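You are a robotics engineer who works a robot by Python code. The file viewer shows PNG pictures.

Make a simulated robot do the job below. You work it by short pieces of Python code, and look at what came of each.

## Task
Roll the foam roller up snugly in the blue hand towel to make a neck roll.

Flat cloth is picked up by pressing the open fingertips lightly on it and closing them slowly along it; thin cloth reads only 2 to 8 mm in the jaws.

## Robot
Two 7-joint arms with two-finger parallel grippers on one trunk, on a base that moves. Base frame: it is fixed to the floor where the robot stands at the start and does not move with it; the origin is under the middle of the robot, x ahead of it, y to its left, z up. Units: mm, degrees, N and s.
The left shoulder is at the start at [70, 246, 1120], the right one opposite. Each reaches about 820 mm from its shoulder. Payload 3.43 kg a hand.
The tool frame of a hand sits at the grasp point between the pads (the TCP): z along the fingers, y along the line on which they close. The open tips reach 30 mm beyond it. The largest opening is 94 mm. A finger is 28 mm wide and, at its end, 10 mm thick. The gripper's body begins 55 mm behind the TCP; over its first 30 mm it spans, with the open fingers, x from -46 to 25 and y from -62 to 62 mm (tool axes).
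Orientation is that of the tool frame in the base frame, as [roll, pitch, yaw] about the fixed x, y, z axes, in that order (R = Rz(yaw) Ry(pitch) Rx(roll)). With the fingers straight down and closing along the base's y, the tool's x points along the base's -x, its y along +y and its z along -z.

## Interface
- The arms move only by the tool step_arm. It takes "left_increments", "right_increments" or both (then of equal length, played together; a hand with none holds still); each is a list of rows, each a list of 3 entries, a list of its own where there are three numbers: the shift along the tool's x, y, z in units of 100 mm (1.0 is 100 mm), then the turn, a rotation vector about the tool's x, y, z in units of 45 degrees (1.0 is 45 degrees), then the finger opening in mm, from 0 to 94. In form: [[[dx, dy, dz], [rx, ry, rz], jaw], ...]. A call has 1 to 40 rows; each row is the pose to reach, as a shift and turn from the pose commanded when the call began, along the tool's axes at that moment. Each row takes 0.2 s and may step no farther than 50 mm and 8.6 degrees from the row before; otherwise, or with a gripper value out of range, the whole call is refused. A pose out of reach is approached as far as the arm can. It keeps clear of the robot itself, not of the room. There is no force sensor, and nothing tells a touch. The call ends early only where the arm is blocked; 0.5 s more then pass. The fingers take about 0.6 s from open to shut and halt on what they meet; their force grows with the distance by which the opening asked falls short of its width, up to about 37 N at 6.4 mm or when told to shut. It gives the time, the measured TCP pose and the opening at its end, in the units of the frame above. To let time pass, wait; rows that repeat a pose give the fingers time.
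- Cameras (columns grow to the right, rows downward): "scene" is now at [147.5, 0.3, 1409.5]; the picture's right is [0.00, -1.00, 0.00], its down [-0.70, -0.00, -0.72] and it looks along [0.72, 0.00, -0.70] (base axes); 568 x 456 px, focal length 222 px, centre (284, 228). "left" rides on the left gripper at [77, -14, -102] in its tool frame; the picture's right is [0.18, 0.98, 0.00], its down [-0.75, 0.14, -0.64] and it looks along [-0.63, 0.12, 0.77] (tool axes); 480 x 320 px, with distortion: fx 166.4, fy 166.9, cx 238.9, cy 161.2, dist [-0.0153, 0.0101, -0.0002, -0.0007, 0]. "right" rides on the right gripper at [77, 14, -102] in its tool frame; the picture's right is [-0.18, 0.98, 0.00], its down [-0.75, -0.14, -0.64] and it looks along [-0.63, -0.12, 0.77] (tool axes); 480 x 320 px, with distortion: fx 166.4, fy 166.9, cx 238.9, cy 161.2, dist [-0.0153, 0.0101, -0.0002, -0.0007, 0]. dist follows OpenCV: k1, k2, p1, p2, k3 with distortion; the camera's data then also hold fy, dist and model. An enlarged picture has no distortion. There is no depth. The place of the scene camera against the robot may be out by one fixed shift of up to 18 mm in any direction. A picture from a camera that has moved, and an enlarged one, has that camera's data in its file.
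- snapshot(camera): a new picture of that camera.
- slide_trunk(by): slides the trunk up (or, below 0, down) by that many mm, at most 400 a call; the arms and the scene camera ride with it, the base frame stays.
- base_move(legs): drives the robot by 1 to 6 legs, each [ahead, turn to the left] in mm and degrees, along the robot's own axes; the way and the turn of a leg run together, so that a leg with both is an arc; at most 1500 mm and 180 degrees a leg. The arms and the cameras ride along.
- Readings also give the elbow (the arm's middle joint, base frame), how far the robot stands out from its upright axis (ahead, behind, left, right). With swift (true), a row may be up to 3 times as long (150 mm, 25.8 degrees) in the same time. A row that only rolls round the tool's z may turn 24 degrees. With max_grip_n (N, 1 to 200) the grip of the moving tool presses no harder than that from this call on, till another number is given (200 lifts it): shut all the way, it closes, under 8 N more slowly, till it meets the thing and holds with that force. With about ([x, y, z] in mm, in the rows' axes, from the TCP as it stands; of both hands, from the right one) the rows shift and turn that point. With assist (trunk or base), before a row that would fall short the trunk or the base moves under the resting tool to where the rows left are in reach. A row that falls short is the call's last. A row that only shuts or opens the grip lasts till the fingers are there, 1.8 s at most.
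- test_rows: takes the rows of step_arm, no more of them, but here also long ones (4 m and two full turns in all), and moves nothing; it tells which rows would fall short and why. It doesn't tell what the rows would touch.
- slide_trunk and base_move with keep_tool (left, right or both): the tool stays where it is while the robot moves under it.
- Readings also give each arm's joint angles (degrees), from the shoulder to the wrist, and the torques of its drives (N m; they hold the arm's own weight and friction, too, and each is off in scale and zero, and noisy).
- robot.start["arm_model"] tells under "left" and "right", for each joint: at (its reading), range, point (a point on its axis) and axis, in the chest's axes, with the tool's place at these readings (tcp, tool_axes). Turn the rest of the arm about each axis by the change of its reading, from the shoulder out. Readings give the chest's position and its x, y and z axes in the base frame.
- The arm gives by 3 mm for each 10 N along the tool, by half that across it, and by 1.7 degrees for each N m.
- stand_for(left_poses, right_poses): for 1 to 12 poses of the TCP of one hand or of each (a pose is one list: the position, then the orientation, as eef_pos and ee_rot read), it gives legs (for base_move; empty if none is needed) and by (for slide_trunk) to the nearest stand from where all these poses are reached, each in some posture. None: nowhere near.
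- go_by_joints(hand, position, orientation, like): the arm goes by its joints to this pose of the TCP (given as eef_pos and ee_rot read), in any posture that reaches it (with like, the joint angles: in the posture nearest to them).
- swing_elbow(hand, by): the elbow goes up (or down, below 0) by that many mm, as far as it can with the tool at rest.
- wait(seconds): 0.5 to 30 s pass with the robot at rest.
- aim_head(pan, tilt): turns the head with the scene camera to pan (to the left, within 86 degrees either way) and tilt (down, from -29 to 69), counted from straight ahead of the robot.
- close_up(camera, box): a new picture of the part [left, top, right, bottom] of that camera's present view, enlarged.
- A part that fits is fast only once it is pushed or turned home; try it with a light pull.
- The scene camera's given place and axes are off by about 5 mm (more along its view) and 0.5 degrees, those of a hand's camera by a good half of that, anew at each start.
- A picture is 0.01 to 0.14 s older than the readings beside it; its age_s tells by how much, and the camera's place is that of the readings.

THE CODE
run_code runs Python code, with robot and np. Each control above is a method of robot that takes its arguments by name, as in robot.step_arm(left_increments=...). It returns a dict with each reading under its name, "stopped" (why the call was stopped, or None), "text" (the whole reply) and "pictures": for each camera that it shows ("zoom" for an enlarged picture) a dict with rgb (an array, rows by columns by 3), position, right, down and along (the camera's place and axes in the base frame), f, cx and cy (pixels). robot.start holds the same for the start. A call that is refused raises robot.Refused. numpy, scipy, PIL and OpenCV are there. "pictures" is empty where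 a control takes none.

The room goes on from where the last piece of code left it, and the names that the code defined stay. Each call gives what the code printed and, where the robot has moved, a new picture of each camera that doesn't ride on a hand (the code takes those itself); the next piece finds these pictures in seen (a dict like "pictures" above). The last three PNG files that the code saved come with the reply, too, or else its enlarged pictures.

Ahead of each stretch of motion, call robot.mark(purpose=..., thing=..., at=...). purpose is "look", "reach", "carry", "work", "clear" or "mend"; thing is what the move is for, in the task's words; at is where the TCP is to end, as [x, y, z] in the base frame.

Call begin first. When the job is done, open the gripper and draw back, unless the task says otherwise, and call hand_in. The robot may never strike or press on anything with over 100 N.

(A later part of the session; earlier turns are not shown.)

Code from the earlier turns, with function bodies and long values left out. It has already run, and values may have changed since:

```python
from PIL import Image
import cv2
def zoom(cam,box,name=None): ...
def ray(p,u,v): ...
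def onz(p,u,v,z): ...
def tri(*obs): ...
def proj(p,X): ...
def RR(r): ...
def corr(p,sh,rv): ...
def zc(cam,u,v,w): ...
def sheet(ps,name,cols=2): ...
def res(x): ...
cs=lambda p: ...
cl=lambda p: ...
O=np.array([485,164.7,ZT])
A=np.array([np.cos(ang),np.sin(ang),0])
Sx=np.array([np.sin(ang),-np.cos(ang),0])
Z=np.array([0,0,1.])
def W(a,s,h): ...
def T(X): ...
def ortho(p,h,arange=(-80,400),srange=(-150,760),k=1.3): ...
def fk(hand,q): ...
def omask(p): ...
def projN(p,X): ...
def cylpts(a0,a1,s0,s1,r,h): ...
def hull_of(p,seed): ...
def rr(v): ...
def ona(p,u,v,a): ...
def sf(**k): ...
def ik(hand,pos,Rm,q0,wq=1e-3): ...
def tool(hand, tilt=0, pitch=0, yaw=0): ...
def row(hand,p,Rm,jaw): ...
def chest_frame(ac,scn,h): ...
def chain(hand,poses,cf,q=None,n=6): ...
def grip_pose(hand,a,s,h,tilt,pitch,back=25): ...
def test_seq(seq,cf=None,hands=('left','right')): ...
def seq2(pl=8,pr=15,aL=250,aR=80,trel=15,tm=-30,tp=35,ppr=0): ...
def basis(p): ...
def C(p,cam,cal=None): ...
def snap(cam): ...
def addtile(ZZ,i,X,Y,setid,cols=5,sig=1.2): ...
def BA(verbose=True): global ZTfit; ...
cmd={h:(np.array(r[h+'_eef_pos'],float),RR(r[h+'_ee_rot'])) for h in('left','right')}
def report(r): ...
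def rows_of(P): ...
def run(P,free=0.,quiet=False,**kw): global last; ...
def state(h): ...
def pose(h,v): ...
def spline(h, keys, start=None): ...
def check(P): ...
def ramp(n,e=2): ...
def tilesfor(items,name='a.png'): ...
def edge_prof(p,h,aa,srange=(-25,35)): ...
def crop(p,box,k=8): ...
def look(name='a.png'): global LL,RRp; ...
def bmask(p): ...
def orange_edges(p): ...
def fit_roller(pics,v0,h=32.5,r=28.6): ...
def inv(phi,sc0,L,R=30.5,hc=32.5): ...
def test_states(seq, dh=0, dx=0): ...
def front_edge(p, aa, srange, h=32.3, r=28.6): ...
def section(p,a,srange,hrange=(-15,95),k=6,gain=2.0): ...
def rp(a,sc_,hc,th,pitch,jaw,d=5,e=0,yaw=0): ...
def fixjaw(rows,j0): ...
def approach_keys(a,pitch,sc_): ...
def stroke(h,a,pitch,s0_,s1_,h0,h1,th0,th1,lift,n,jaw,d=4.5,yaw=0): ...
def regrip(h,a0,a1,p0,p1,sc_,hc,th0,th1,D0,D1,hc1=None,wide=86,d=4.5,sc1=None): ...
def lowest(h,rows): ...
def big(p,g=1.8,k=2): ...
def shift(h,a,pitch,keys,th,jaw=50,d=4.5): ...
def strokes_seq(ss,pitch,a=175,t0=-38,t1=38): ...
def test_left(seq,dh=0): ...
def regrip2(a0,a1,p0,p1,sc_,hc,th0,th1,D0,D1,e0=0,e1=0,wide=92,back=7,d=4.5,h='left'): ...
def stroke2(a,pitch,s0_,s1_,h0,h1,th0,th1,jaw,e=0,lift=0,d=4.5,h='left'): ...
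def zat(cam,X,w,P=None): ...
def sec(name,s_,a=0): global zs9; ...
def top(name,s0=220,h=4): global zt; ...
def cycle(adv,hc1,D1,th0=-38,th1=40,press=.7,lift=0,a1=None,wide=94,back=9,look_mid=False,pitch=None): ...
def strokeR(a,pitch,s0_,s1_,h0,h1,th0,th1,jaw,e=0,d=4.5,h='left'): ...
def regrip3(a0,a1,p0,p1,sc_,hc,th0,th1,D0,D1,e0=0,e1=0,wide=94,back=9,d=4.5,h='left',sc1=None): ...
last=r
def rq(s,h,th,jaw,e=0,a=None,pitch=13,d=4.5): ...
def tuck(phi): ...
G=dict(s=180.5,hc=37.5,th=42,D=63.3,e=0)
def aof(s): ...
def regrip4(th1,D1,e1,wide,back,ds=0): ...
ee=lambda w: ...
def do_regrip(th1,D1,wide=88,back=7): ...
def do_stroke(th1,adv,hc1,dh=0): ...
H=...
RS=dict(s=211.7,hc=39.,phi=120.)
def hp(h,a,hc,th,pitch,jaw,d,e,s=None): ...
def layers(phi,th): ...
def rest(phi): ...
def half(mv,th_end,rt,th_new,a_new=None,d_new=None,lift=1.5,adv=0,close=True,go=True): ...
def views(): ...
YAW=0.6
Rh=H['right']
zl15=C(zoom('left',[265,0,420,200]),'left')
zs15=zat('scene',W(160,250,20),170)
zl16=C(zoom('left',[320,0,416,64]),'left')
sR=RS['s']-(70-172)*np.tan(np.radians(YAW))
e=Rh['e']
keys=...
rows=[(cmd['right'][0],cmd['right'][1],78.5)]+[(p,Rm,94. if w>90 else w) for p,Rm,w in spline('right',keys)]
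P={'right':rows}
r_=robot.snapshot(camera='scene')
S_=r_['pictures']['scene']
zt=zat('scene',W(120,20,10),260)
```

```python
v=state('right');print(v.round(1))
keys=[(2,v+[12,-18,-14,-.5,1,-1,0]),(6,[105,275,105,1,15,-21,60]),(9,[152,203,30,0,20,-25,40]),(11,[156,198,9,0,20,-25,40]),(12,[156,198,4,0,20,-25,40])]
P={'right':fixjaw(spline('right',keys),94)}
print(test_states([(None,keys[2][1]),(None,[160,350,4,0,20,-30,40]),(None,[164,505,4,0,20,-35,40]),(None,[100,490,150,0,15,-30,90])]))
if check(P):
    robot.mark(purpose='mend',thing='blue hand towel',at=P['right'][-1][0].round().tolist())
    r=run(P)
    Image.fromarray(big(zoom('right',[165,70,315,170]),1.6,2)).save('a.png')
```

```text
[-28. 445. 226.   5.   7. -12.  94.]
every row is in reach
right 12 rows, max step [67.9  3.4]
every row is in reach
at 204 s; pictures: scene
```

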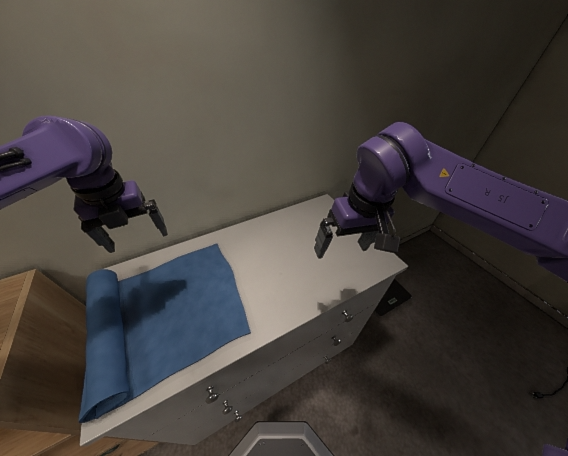

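```python
for h in ['left','right']: print(h,np.round(state(h),1))
print(H,RS,YAW,G)
```

```text
left [198.  64. 228.   0.   6.   0.  94.]
right [-28. 445. 226.   5.   7. -12.  94.]
{'left': {'a': 238, 'pitch': 13, 'd': 4.5, 'th': 40, 'D': 71.5, 'e': -1.6, 'jaw': 56.75}, 'right': {'a': 70, 'pitch': 26, 'd': 3.5, 'th': 46, 'D': 71.3, 'e': -1.6, 'jaw': 56.75}} {'s': 258.7, 'hc': 38.8, 'phi': 569.0} 0.6 {'s': 211.5, 'hc': 39, 'th': 42, 'D': 63.7, 'e': 0.0, 'jaw': 50.5, 'e_grip': -1.6}
at 204 s; pictures: none, as the robot has not moved
```

```python
p=snap('scene')
from PIL import Image
Image.fromarray(p['rgb']).resize((1136,912)).save('s.png')
```

```text
at 204 s; pictures: s.png
```

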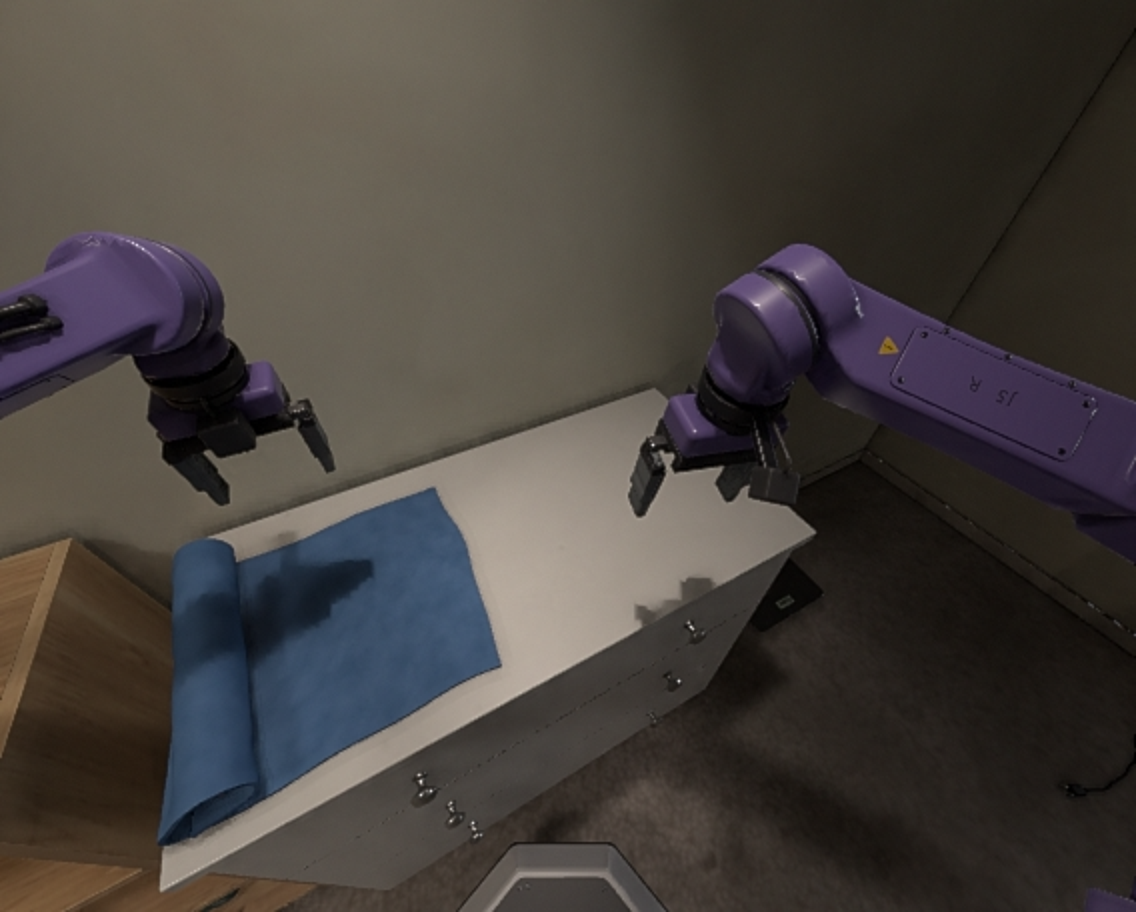

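```python
zt=zat('scene',W(150,50,10),260);Image.fromarray(ortho(zt,4,(-70,400),(-170,330),1.8)).save('b.png')
rows=fixjaw(spline('right',[(7,[110,265,125,0,16,-22,52]),(12,[154,201,30,0,20,-25,40]),(16,[156,198,8,0,20,-25,40])]),94)
P={'right':rows};print(check(P));print(lowest('right',rows))
```

```text
right 16 rows, max step [43.2  2.7]
every row is in reach
True
[np.float64(209.1), np.float64(197.0), np.float64(183.8), np.float64(169.7), np.float64(154.8), np.float64(139.1), np.float64(122.8), np.float64(103.5), np.float64(81.2), np.float64(58.9), np.float64(39.9), np.float64(27.3), np.float64(19.1), np.float64(12.1), np.float64(7.1), np.float64(5.3)]
at 204 s; pictures: scene, b.png
```

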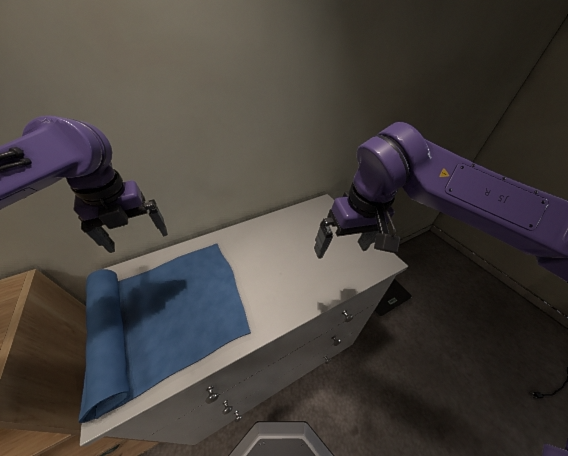

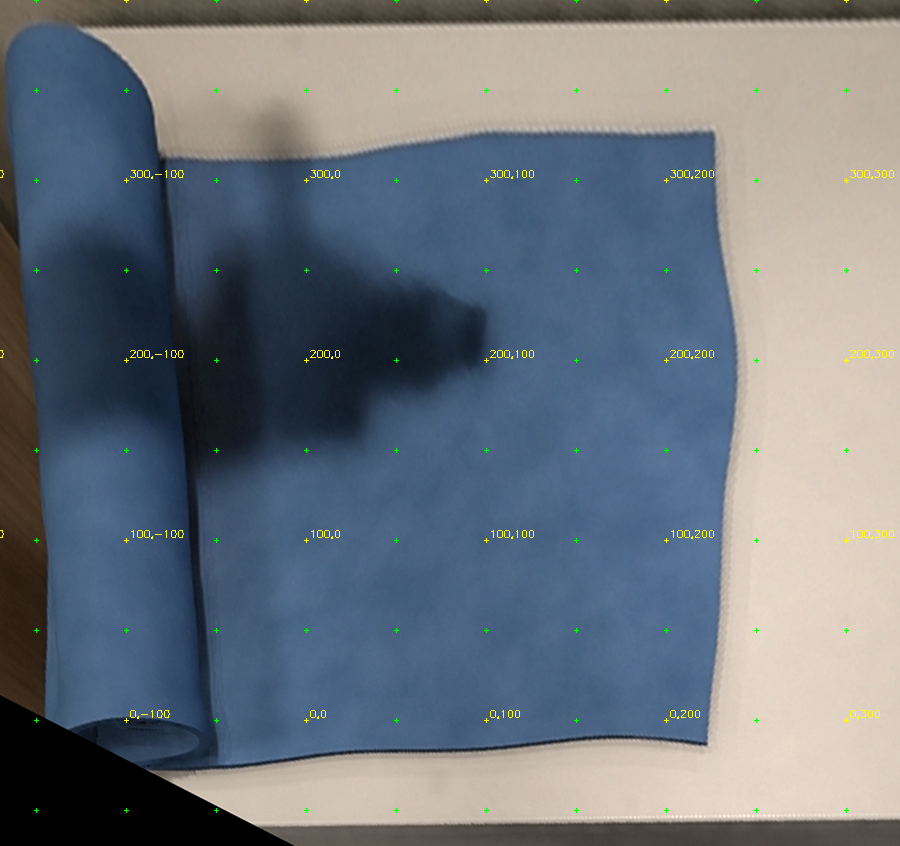

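```python
rows=fixjaw(spline('right',[(7,[110,275,125,0,16,-22,52]),(12,[154,203,30,0,20,-25,40]),(16,[156,200,5,0,20,-25,40])]),94)
P={'right':rows}
if check(P):
    robot.mark(purpose='mend',thing='blue hand towel',at=rows[-1][0].round().tolist())
    r=run(P)
    z=zat('scene',W(156,200,10),70);Image.fromarray(big(z,1.5,1)).save('a.png')
    look('c.png')
```

```text
right 16 rows, max step [40.9  2.7]
every row is in reach
left tcp [194.5  65.4 258.1] tip [197.5  65.4 228.2] err [-0.4  1.4  0.3] rot err [ 0.  -0.3 -0.2] w 94.1 q [130.0, 62.0, 67.0, 104.0, -35.0, -119.0, -74.0] tau [12.86, -5.47, 7.59, -4.48, -0.03, 0.03, 0.33]
right tcp [148.5 196.   33.1] tip [157.7 200.3   4.9] err [ 1.8  0.3 -0.1] rot err [-0.  -0.1  0.1] w 39.6 q [83.0, -14.0, 83.0, 64.0, 39.0, 93.0, -129.0] tau [12.92, -0.06, 7.44, 0.46, -0.23, -0.21, 0.13]
t 207.6 stopped None chest z 1117.2
["right joints allow a turn about the tool's z of: [210.0, -50.0]"]
at 208 s; pictures: scene, a.png, c.png
```

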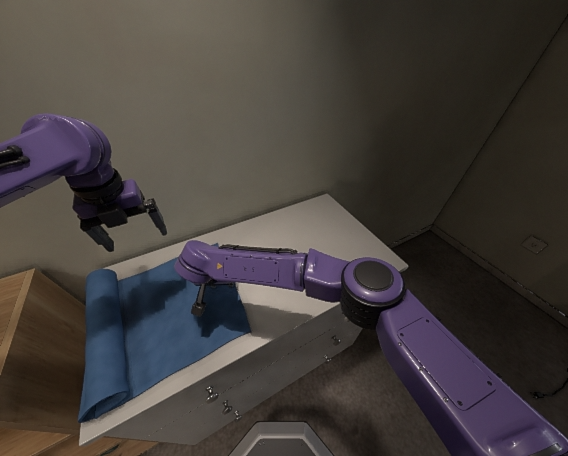

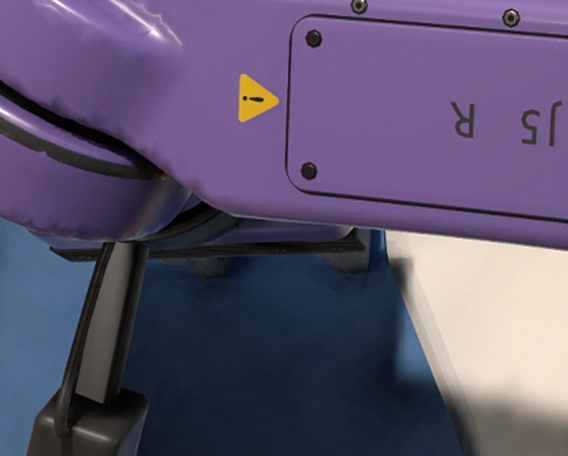

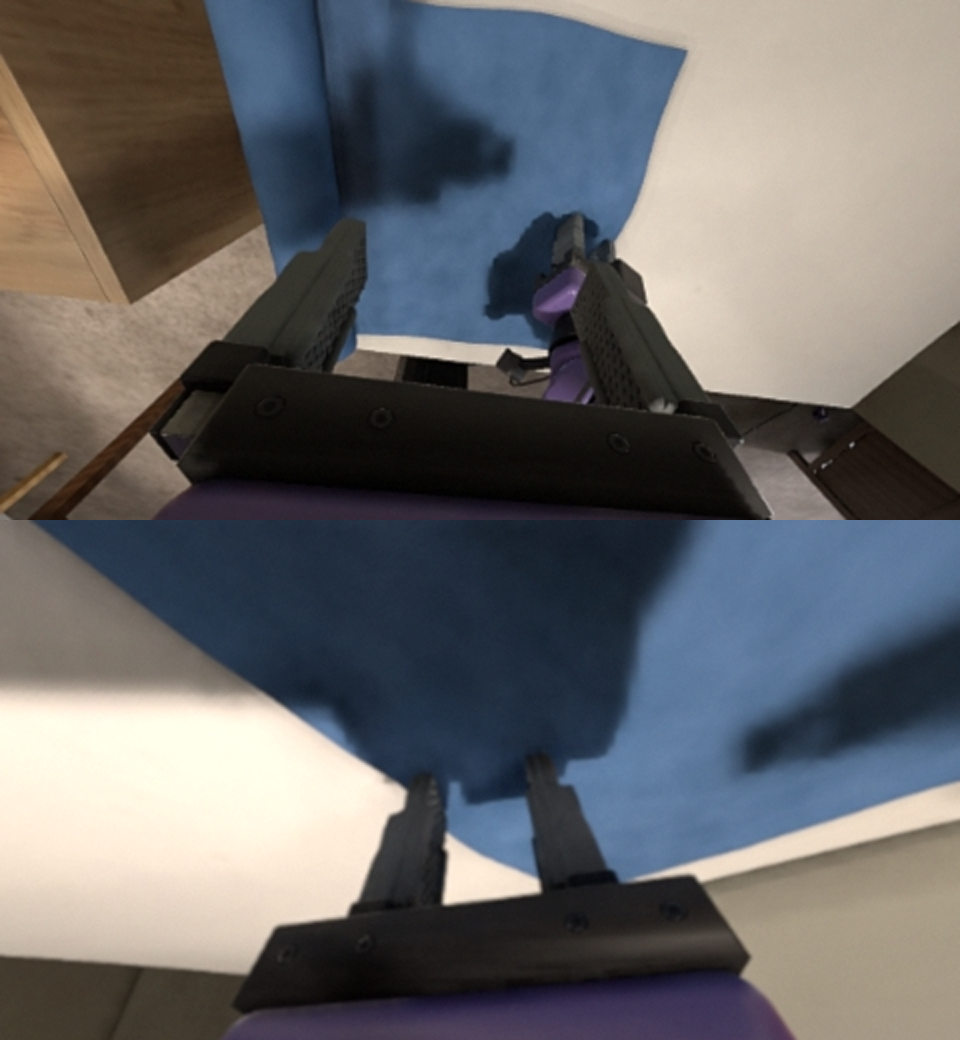

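```python
rows=[pose('right',[156,200,2.8,0,20,-25,40])]
for u in ramp(8,2.5): rows.append(pose('right',[156+1.5*u,200+60*u,2.8,0,20,-25-2*u,40]))
P={'right':rows}
if check(P):
    robot.mark(purpose='mend',thing='blue hand towel',at=rows[-1][0].round().tolist())
    r=run(P)
    zt=zat('scene',W(150,70,10),260);Image.fromarray(ortho(zt,4,(-70,400),(-170,330),1.8)).save('b.png')
    look('c.png')
```

```text
right 9 rows, max step [10.   0.3]
every row is in reach
left tcp [194.2  65.1 258.2] tip [197.2  65.1 228.3] err [-0.6  1.1  0.4] rot err [ 0.  -0.3 -0.2] w 94.1 q [130.0, 62.0, 67.0, 105.0, -35.0, -118.0, -74.0] tau [12.94, -5.61, 7.65, -3.96, -0.05, 0.1, 0.32]
right tcp [147.4 252.6  33.4] tip [156.6 257.2   5.2] err [-1.  -2.7  2.4] rot err [0.2 0.1 0.2] w 39.6 q [83.0, -5.0, 84.0, 70.0, 38.0, 93.0, -129.0] tau [13.46, 1.18, 5.9, 0.01, -0.24, 0.09, 0.15]
t 209.9 stopped None chest z 1119.0
["right joints allow a turn about the tool's z of: [270.0, -50.0]"]
at 210 s; pictures: scene, b.png, c.png
```

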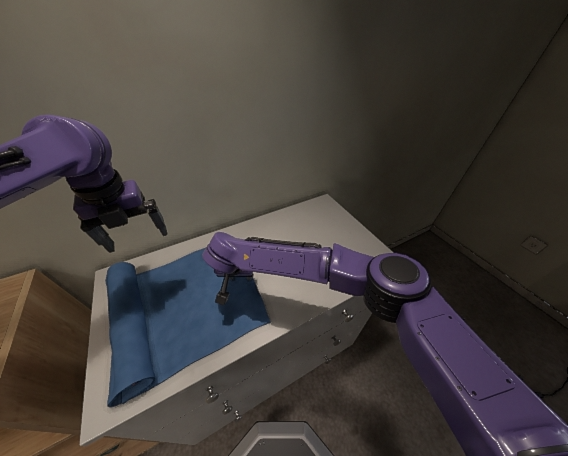

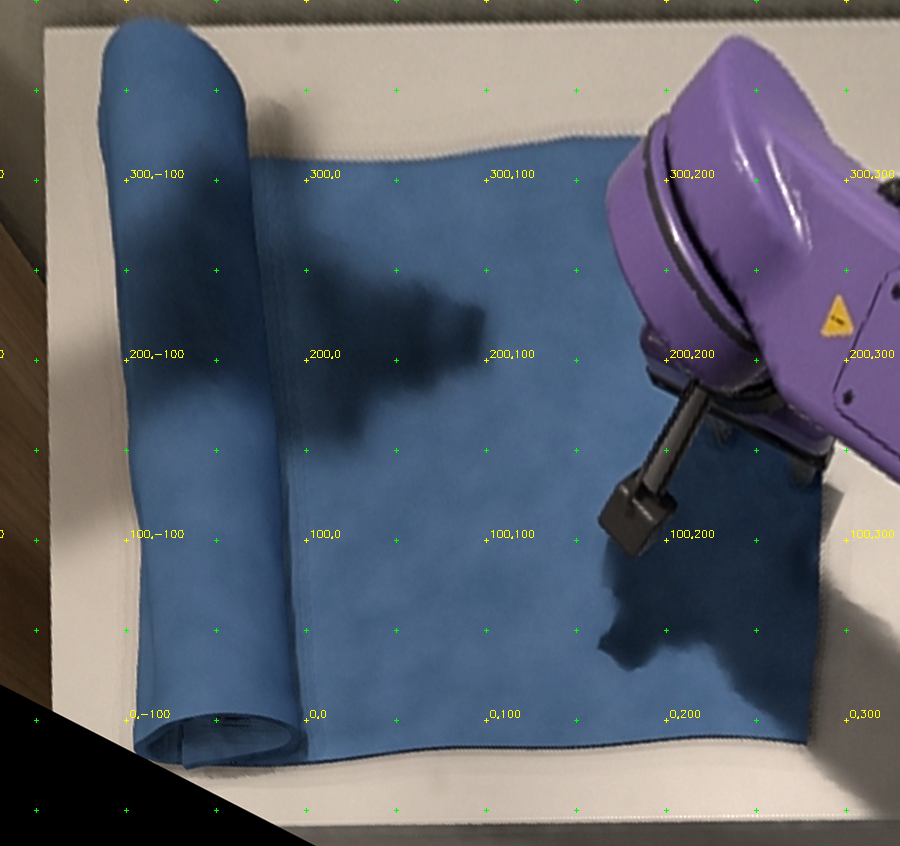

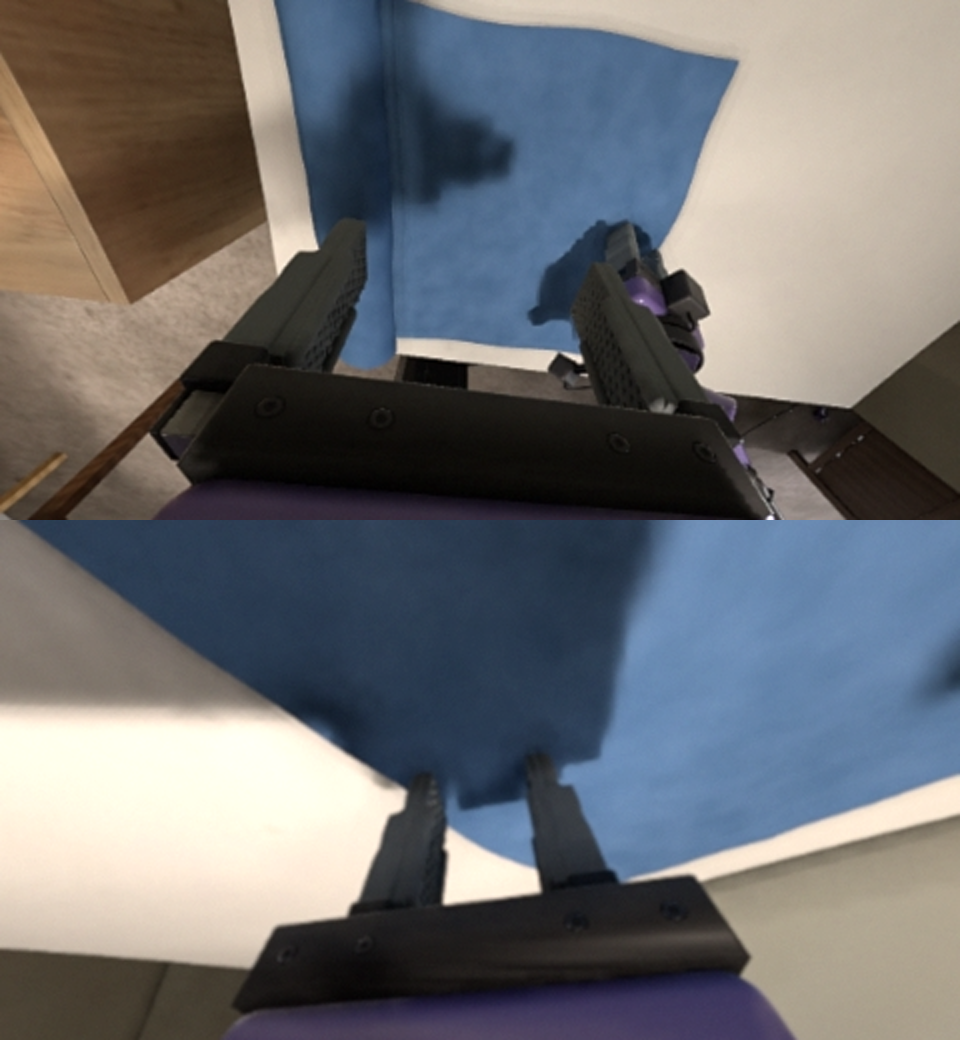

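```python
s0=state('right');print(s0.round(1))
rows=[pose('right',[s0[0]+(168-s0[0])*min(1,u*1.6),s0[1]+(522-s0[1])*u,3.3,0,20,s0[5]+(-36-s0[5])*u,40]) for u in ramp(22,4)]
rows+=spline('right',[(2,[167,522,14,0,20,-36,40]),(6,[120,510,110,0,16,-31,60]),(10,[10,480,210,3,9,-18,94])],start=np.array([168,522,3.3,0,20,-36,40]))
rows=fixjaw(rows,40)
P={'right':rows}
if check(P):
    robot.mark(purpose='mend',thing='blue hand towel',at=rows[-1][0].round().tolist())
    r=run(P)
    zt=zat('scene',W(150,340,10),240);Image.fromarray(ortho(zt,4,(-70,400),(100,600),1.8)).save('b.png')
    sec('a.png',210,-10)
    look('c.png')
```

```text
[157.5 260.    2.8   0.   20.  -27.   40. ]
right 32 rows, max step [42.7  4.8]
every row is in reach
left tcp [194.8  65.6 257.9] tip [197.7  65.6 228. ] err [-0.1  1.6  0.1] rot err [ 0.  -0.3 -0.2] w 94.1 q [130.0, 62.0, 67.0, 105.0, -35.0, -118.0, -74.0] tau [13.12, -5.07, 7.72, -4.09, -0.13, 0.11, 0.41]
right tcp [  2.9 482.7 241.3] tip [  7.8 482.7 211.7] err [-2.2  2.6  1.7] rot err [-0.1  0.1 -0. ] w 93.9 q [106.0, 45.0, 92.0, 103.0, 62.0, 113.0, -167.0] tau [13.52, -0.22, 8.35, -1.42, 0.06, -0.1, 0.09]
t 216.8 stopped None chest z 1118.9
["right joints allow a turn about the tool's z of: [360.0, 0.0]"]
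at 217 s; pictures: scene, b.png, a.png, c.png
```

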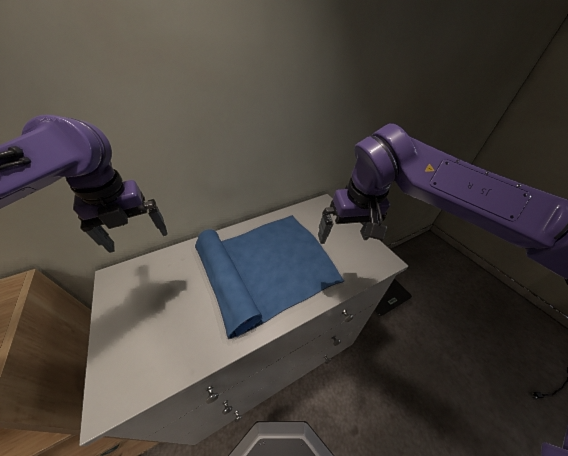

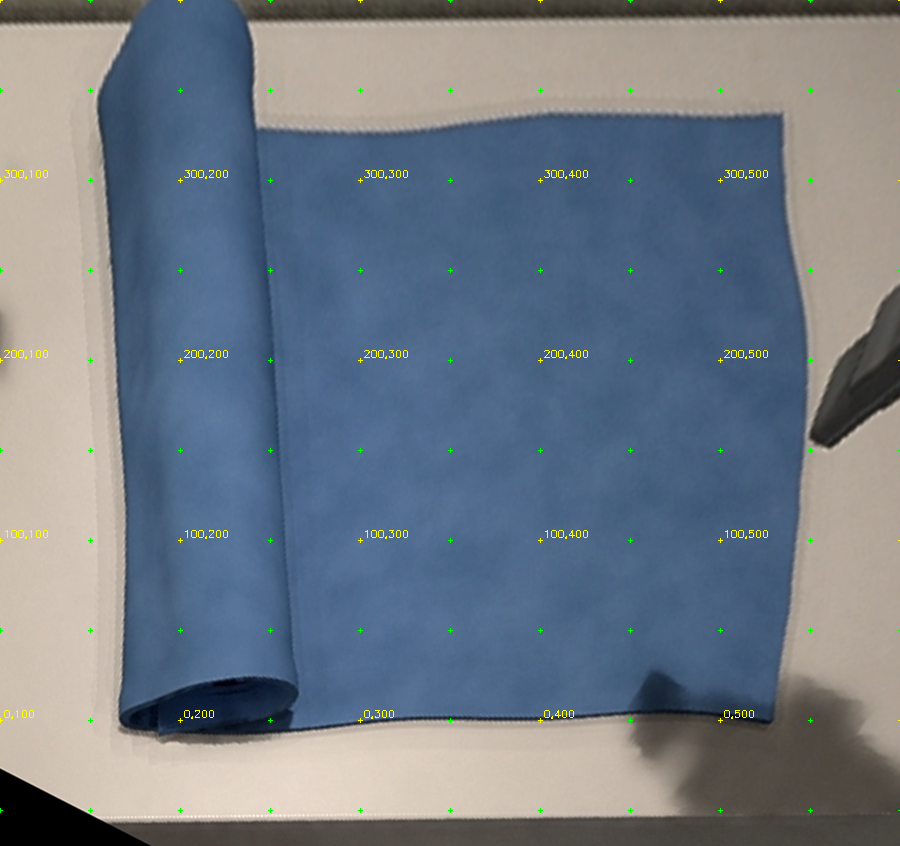

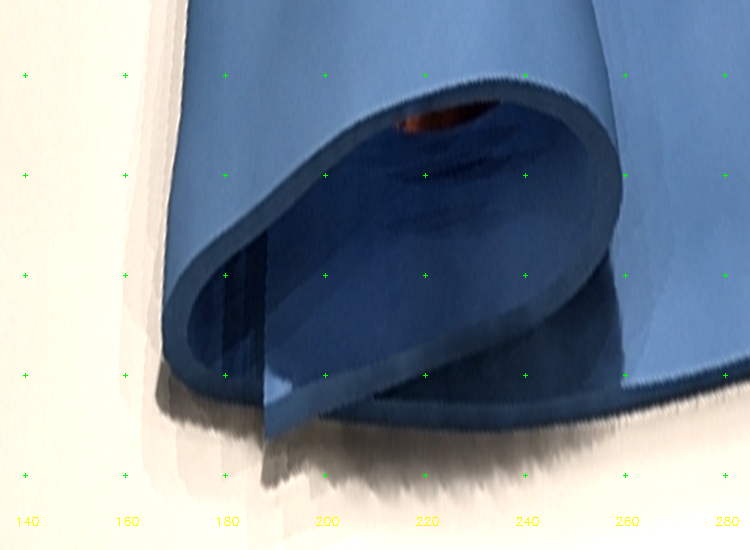

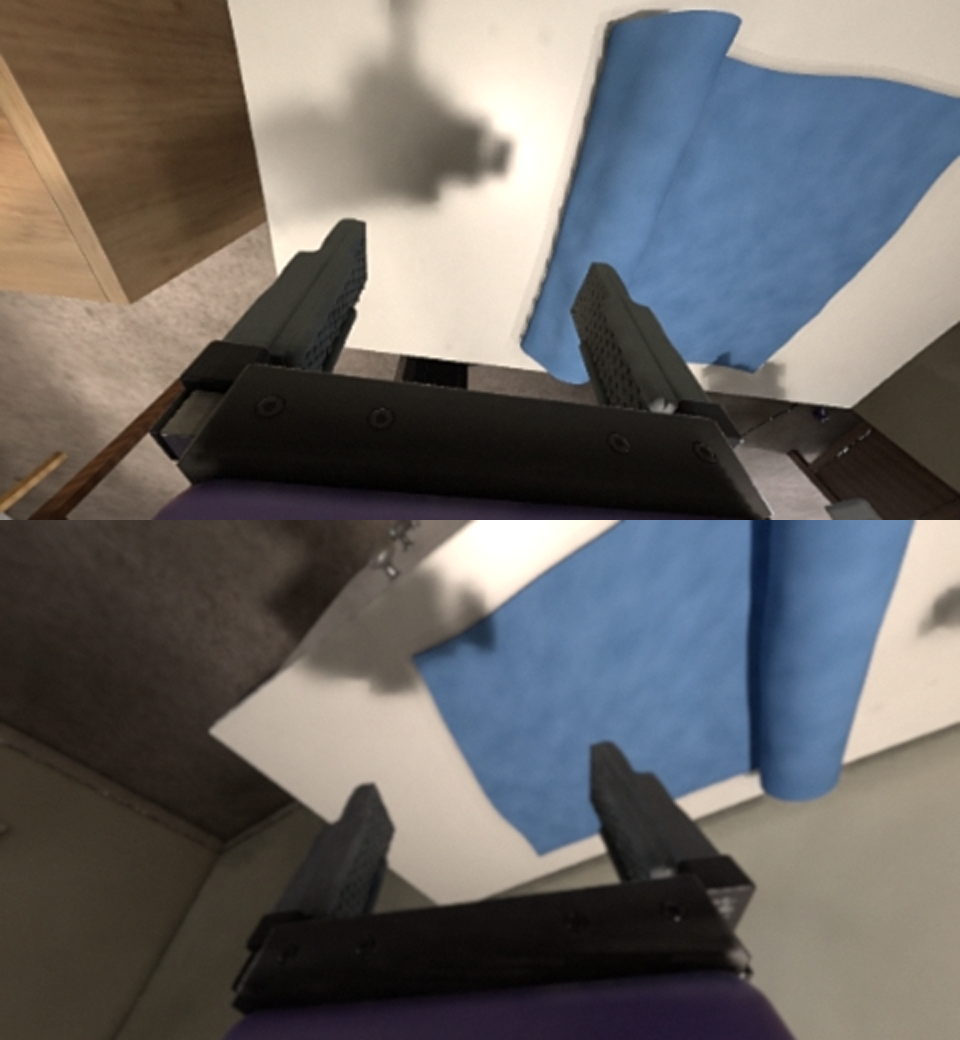

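```python
zs=zat('scene',W(160,215,35),130)
print('scene cam',T(zs['position']).round(0))
LL=C(snap('left'),'left');RRp=C(snap('right'),'right')
print(T(LL['position']).round(0),T(RRp['position']).round(0))
zl=zat('left',W(160,215,35),170);zr=zat('right',W(160,215,35),200)
ims=[ortho(p,35,(-40,380),(130,310),2.2) for p in (zs,zl,zr)]
sheet(ims,'a.png',3)
for a in(-6,): sec('b.png',215,a)
```

```text
scene cam [-244.  199.  591.]
[259.  51. 365.] [-84. 444. 330.]
at 217 s; pictures: a.png, b.png
```

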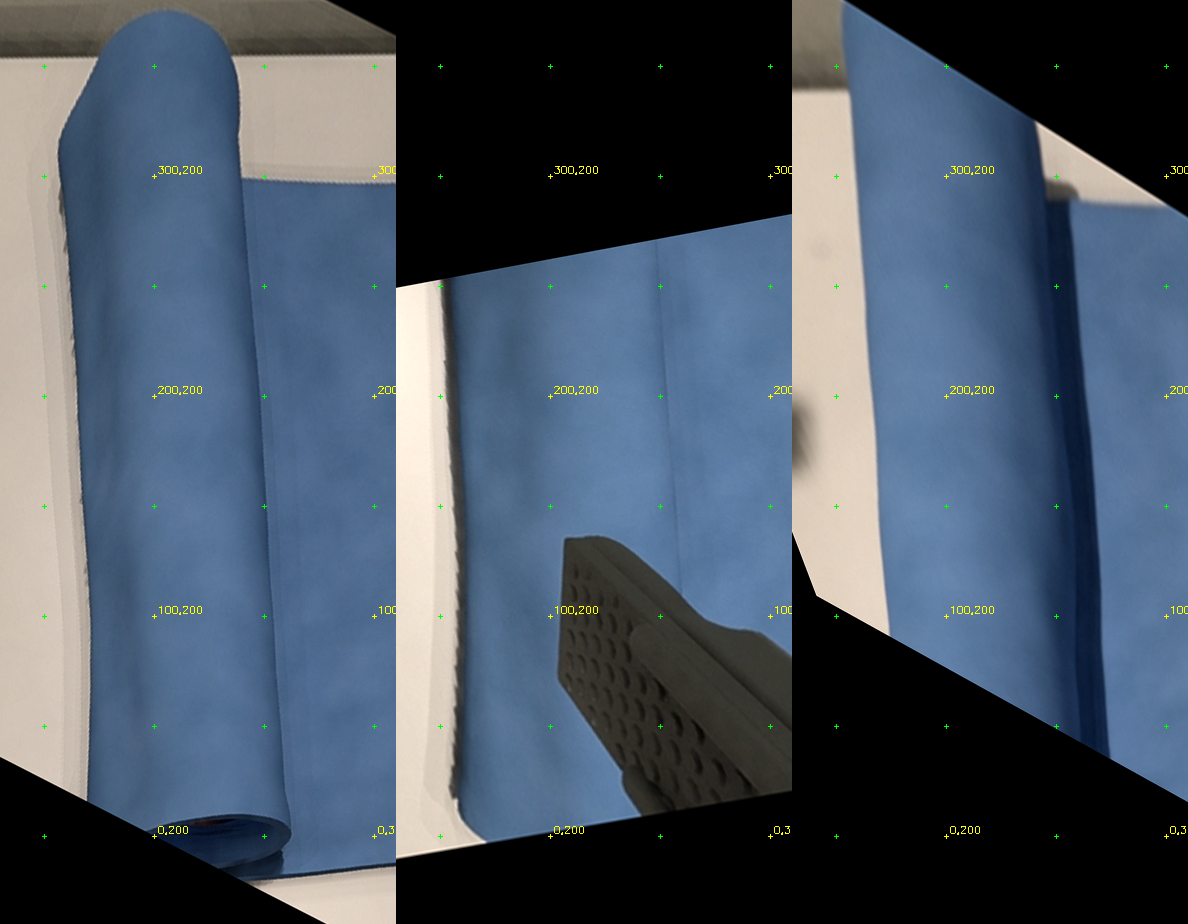

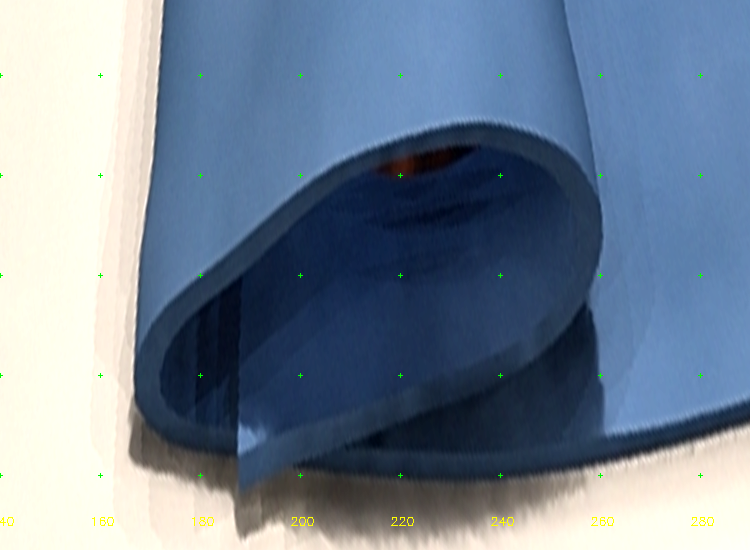

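```python
def rq2(a,s,h,th,jaw,yaw,e=0,d=4.5,pitch=13): return pose('left',rp(a,s,h,th,pitch,jaw,d,e,yaw))
sc0=217.5;hc0=39.0
keys=[(6,rp(172,sc0-12,hc0+8,32,11,94,-85,-12,3)),(9,rp(165,sc0,hc0,44,13,86,-36,-6,4.2)),(11,rp(165,sc0,hc0,46,13,82,-10,-4.5,4.2)),(13,rp(165,sc0,hc0,46,13,72,5.2,-0.5,4.2))]
rows=fixjaw(spline('left',keys),94)
rows.append(rq2(165,sc0,hc0,46,47.7,4.2,0,5.2))
P={'left':rows}
print(lowest('left',rows),[round(r_[2]) for r_ in rows])
ok=check(P)
# reach of the later reverse stroke
print(test_left.__doc__ if 'test_left' in globals() else '')
seq=[rq2(165-4*u,sc0-103*u,46,46-102*u,47.7,4.2-3.8*u) for u in np.linspace(0,1,14)]
print(robot.test_rows(left_increments=[row('left',*q) for q in rows+seq])['text'])
```

```text
[np.float64(205.0), np.float64(182.9), np.float64(160.8), np.float64(138.7), np.float64(116.8), np.float64(95.0), np.float64(71.4), np.float64(49.4), np.float64(31.3), np.float64(21.0), np.float64(11.9), np.float64(6.7), np.float64(2.8), np.float64(5.4)] [94, 94, 94, 94, 94, 94, 94, 89, 89, 84, 84, 78, 72, 48]
left 14 rows, max step [53.5  6.2]
every row is in reach
None
every row is in reach
at 217 s; pictures: scene
```

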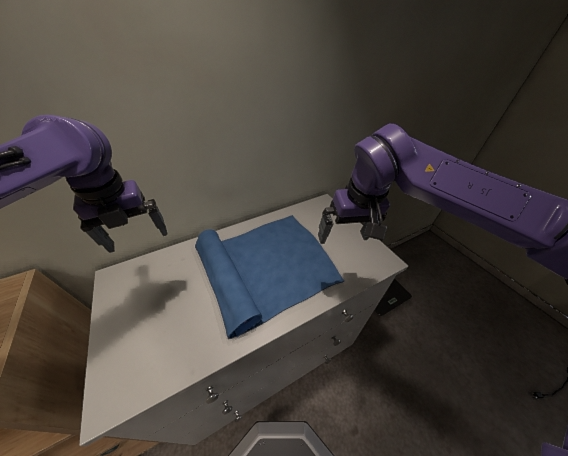

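```python
def clear_(rows,sc,hc,R=32.5):
    o=[]
    for p,Rm,w in rows:
        m=[]
        for y_ in(-1,1):
            m.append(round(min(np.hypot(T(p+Rm@[0,y_*(w/2+t_),z_])[1]-sc,T(p+Rm@[0,y_*(w/2+t_),z_])[2]-hc)-R for t_ in(0,9) for z_ in(30,25,20,10,0)),1))
        o.append(tuple(float(x) for x in m))
    return o
keys=[(7,rp(172,sc0-6,hc0+6,34,11,94,-80,-12,3)),(10,rp(165,sc0,hc0,45,13,86,-32,-6,4.2)),(12,rp(165,sc0,hc0,46,13,80,-8,-4,4.2)),(14,rp(165,sc0,hc0,46,13,72,5.2,-0.5,4.2))]
rows=fixjaw(spline('left',keys),94)
rows.append(rq2(165,sc0,hc0,46,47.7,4.2,0,5.2))
P={'left':rows}
print(np.round(lowest('left',rows),1),[round(r_[2]) for r_ in rows]);print(clear_(rows,sc0,37.5))
if check(P):
    robot.mark(purpose='mend',thing='foam roller in the towel',at=rows[-1][0].round().tolist())
    r=run(P)
    sec('a.png',215,-6);look('c.png')
```

```text
[207.  186.8 166.5 146.2 126.1 106.   86.   64.2  44.   28.5  17.7  11.7
   6.4   2.8   5.4] [94, 94, 94, 94, 94, 94, 94, 94, 89, 86, 86, 80, 76, 72, 48]
[(205.9, 146.0), (172.8, 118.3), (145.2, 98.5), (122.8, 85.4), (104.5, 75.3), (89.0, 65.9), (74.8, 54.3), (59.5, 39.4), (41.8, 25.0), (27.5, 16.3), (19.9, 10.1), (13.4, 3.5), (9.0, 2.2), (5.0, 1.9), (-7.6, -9.7)]
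left 15 rows, max step [49.9  5.6]
every row is in reach
left tcp [159.8 234.6  56.1] tip [165.  213.2  35.7] err [-0.  -0.6  0.4] rot err [-0.1 -0.2 -0.1] w 63.6 q [103.0, -1.0, 47.0, 64.0, -28.0, -129.0, -54.0] tau [18.21, -0.74, 4.13, -6.18, -0.3, -0.52, 0.35]
right tcp [  2.7 482.8 241.1] tip [  7.5 482.7 211.5] err [-2.3  2.7  1.5] rot err [ 0.1 -0.3 -0.1] w 93.9 q [105.0, 45.0, 94.0, 102.0, 61.0, 114.0, -168.0] tau [13.17, 0.12, 8.54, -1.09, -0.06, -0.17, 0.16]
t 220.9 stopped None chest z 1116.6
["left joints allow a turn about the tool's z of: [140.0, -140.0]"]
at 221 s; pictures: scene, a.png, c.png
```

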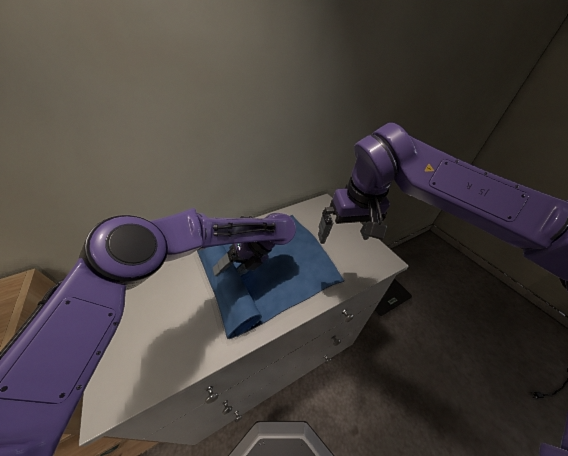

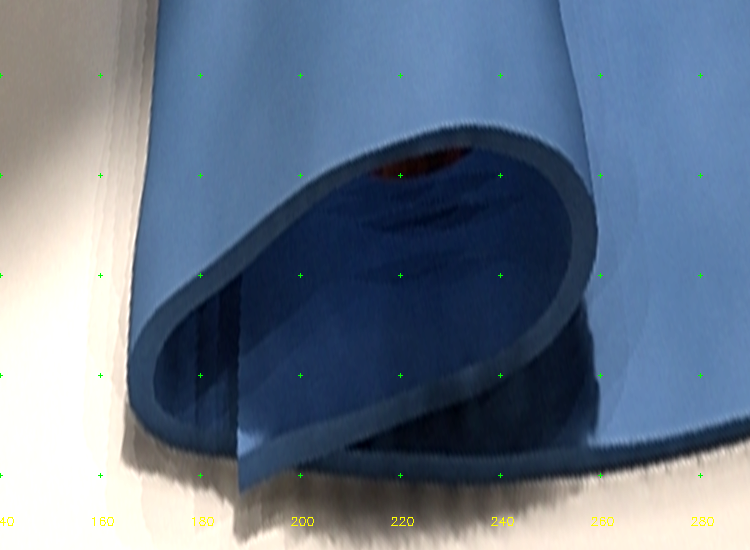

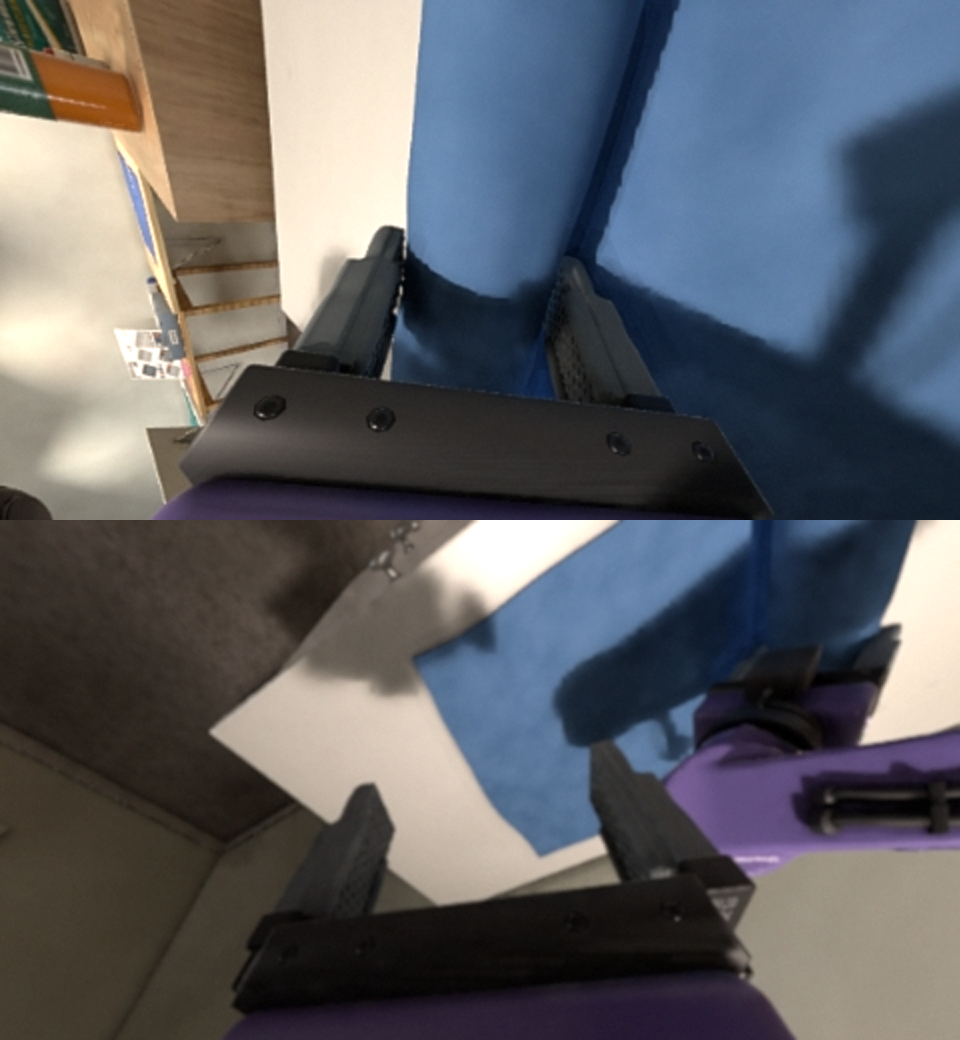

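```python
rows=[]
for u in ramp(17,1.5):
    s=217-54.5*u-42.5*np.interp(u,[0,.15,1],[0,.05,1])
    rows.append(rq2(165,s,np.interp(u,[0,.25,1],[38.6,44,46]),46-102*u,47.7,4.2-3.7*min(1,u*1.15),0,4.6))
P={'left':rows};print(np.round(lowest('left',rows),1))
if check(P):
    robot.mark(purpose='mend',thing='foam roller in the towel',at=rows[-1][0].round().tolist())
    r=run(P)
    sec('a.png',125,-4);look('c.png')
    zt=zat('scene',W(150,300,10),260);Image.fromarray(ortho(zt,4,(-70,400),(60,580),1.8)).save('b.png')
```

```text
[ 7.4 11.7 16.4 21.4 26.1 30.4 34.9 36.9 32.7 28.7 24.8 21.2 17.9 14.9
 12.4 10.2  9.3]
left 17 rows, max step [9.2 6.4]
every row is in reach
left tcp [157.6 102.5  60.3] tip [164.6 126.6  43.9] err [-0.5  2.9  0.5] rot err [0.2 0.  0.3] w 63.0 q [98.0, 91.0, 58.0, 125.0, -68.0, -19.0, -130.0] tau [8.24, -1.54, 7.06, -0.6, 0.27, 1.0, 0.35]
right tcp [  2.9 482.7 241.1] tip [  7.6 482.6 211.5] err [-2.2  2.6  1.5] rot err [ 0.1 -0.3 -0.1] w 93.9 q [105.0, 45.0, 94.0, 102.0, 61.0, 114.0, -168.0] tau [13.46, 0.0, 8.48, -1.19, -0.04, -0.13, 0.17]
t 224.9 stopped None chest z 1118.4
["left joints allow a turn about the tool's z of: [40.0, -300.0]"]
at 225 s; pictures: scene, a.png, c.png, b.png
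```

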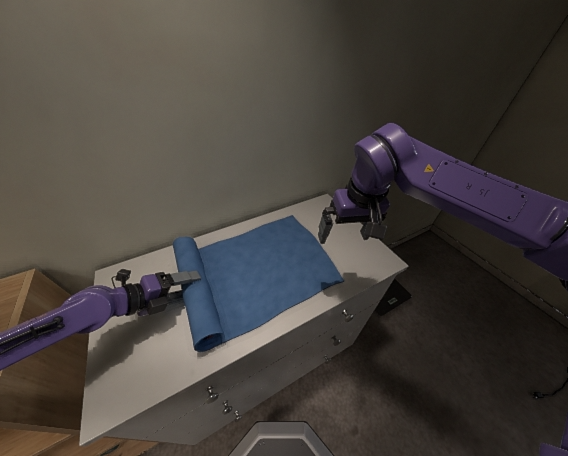

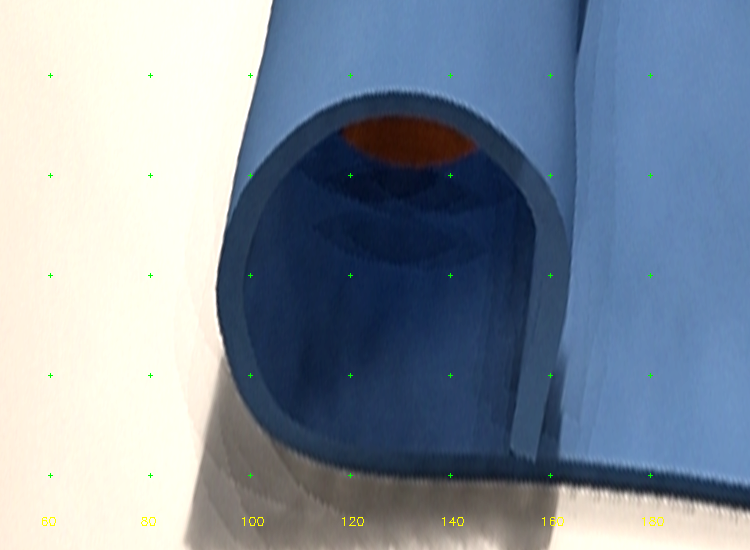

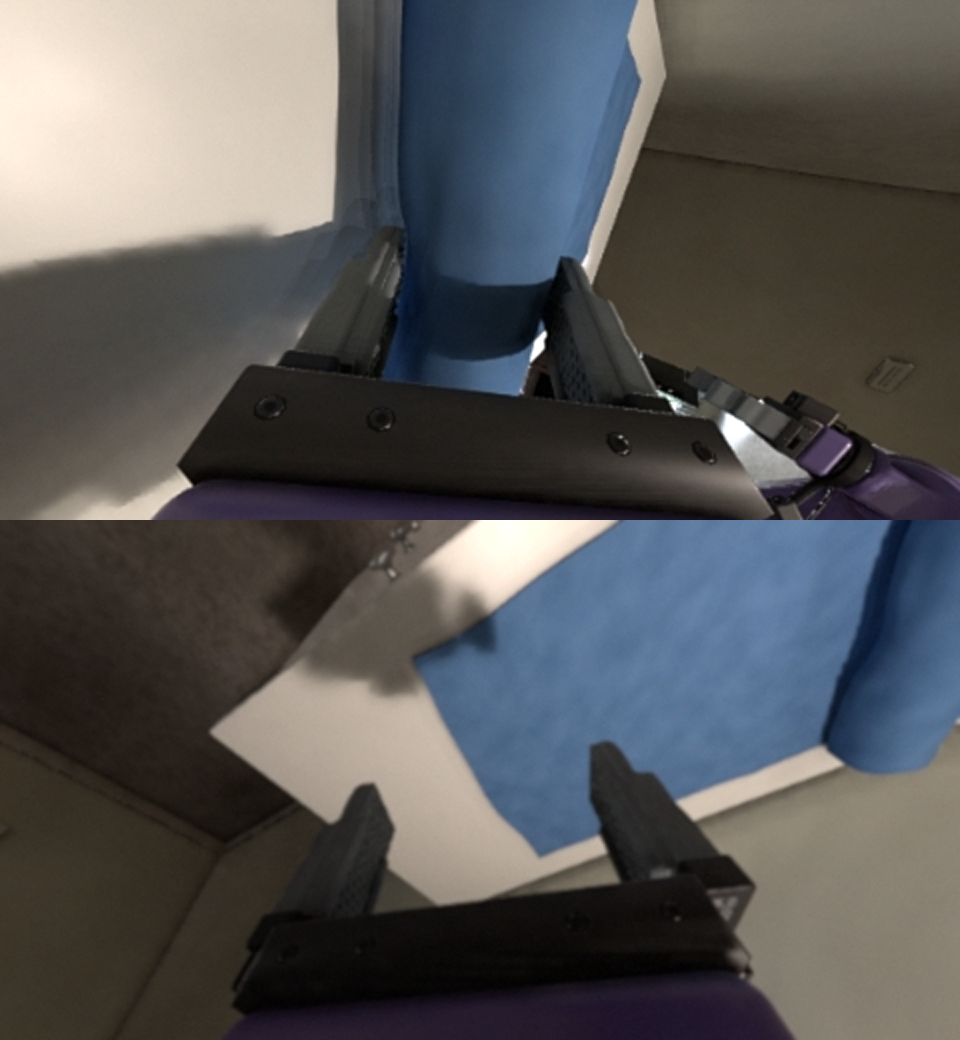

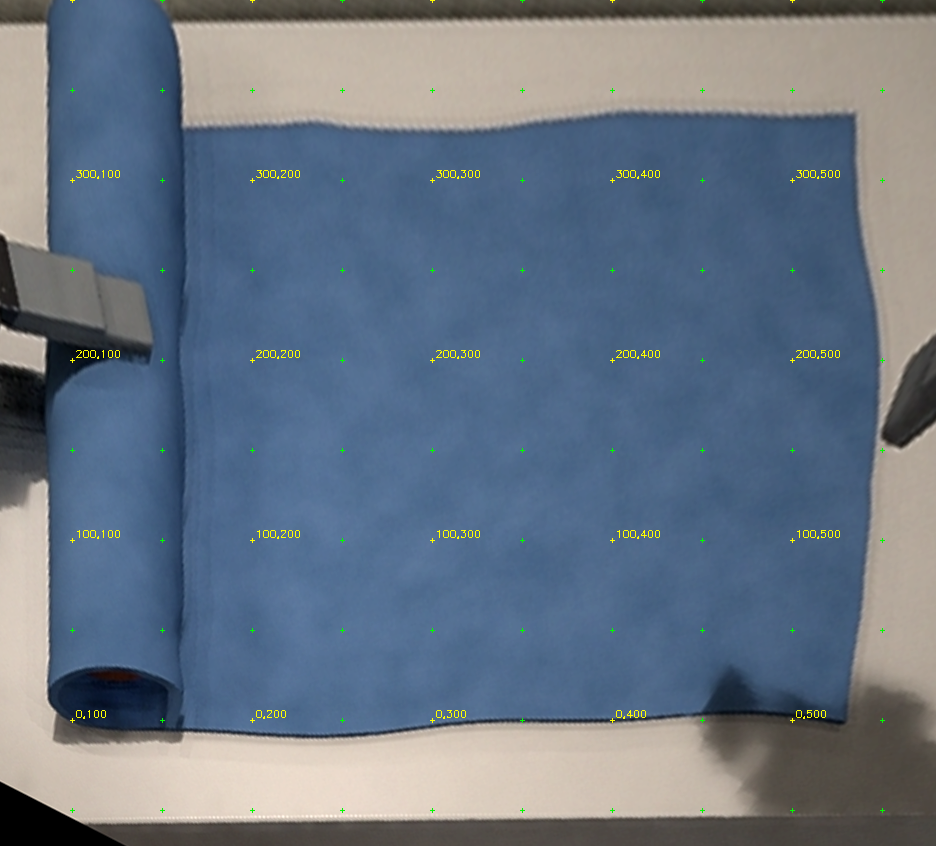

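```python
zr=zat('right',W(220,150,20),130)
Image.fromarray(big(zr,2.2,2)).save('a.png')
def plane_s(p,s,arange=(-20,350),hrange=(-20,80),k=3,gain=2.2):
    aa=np.arange(arange[0],arange[1],1/k);hh=np.arange(hrange[1],hrange[0],-1/k)
    Hg,Ag=np.meshgrid(hh,aa,indexing='ij')
    X=O+Ag[...,None]*A+s*Sx+Hg[...,None]*Z-p['position']
    d=X@p['along'];u=p['cx']+p['f']*(X@p['right'])/d-.5;v=p['cy']+p['f']*(X@p['down'])/d-.5
    im=np.ascontiguousarray(np.clip(cv2.remap(p['rgb'],u.astype('f4'),v.astype('f4'),cv2.INTER_CUBIC)*gain,0,255).astype('u1'))
    for a in range(0,arange[1],50):
        for h in range(0,hrange[1],10):
            q=(int((a-arange[0])*k),int((hrange[1]-h)*k));cv2.drawMarker(im,q,(0,255,0),cv2.MARKER_CROSS,5,1)
            if h==0: cv2.putText(im,str(a),(q[0]-10,q[1]+40),0,.4,(255,255,0),1)
    return im
Image.fromarray(plane_s(zr,158)).save('b.png')
z=zat('scene',W(0,140,25),48);Image.fromarray(big(z,2.0,2)).save('c.png')
```

```text
at 225 s; pictures: a.png, b.png, c.png
```

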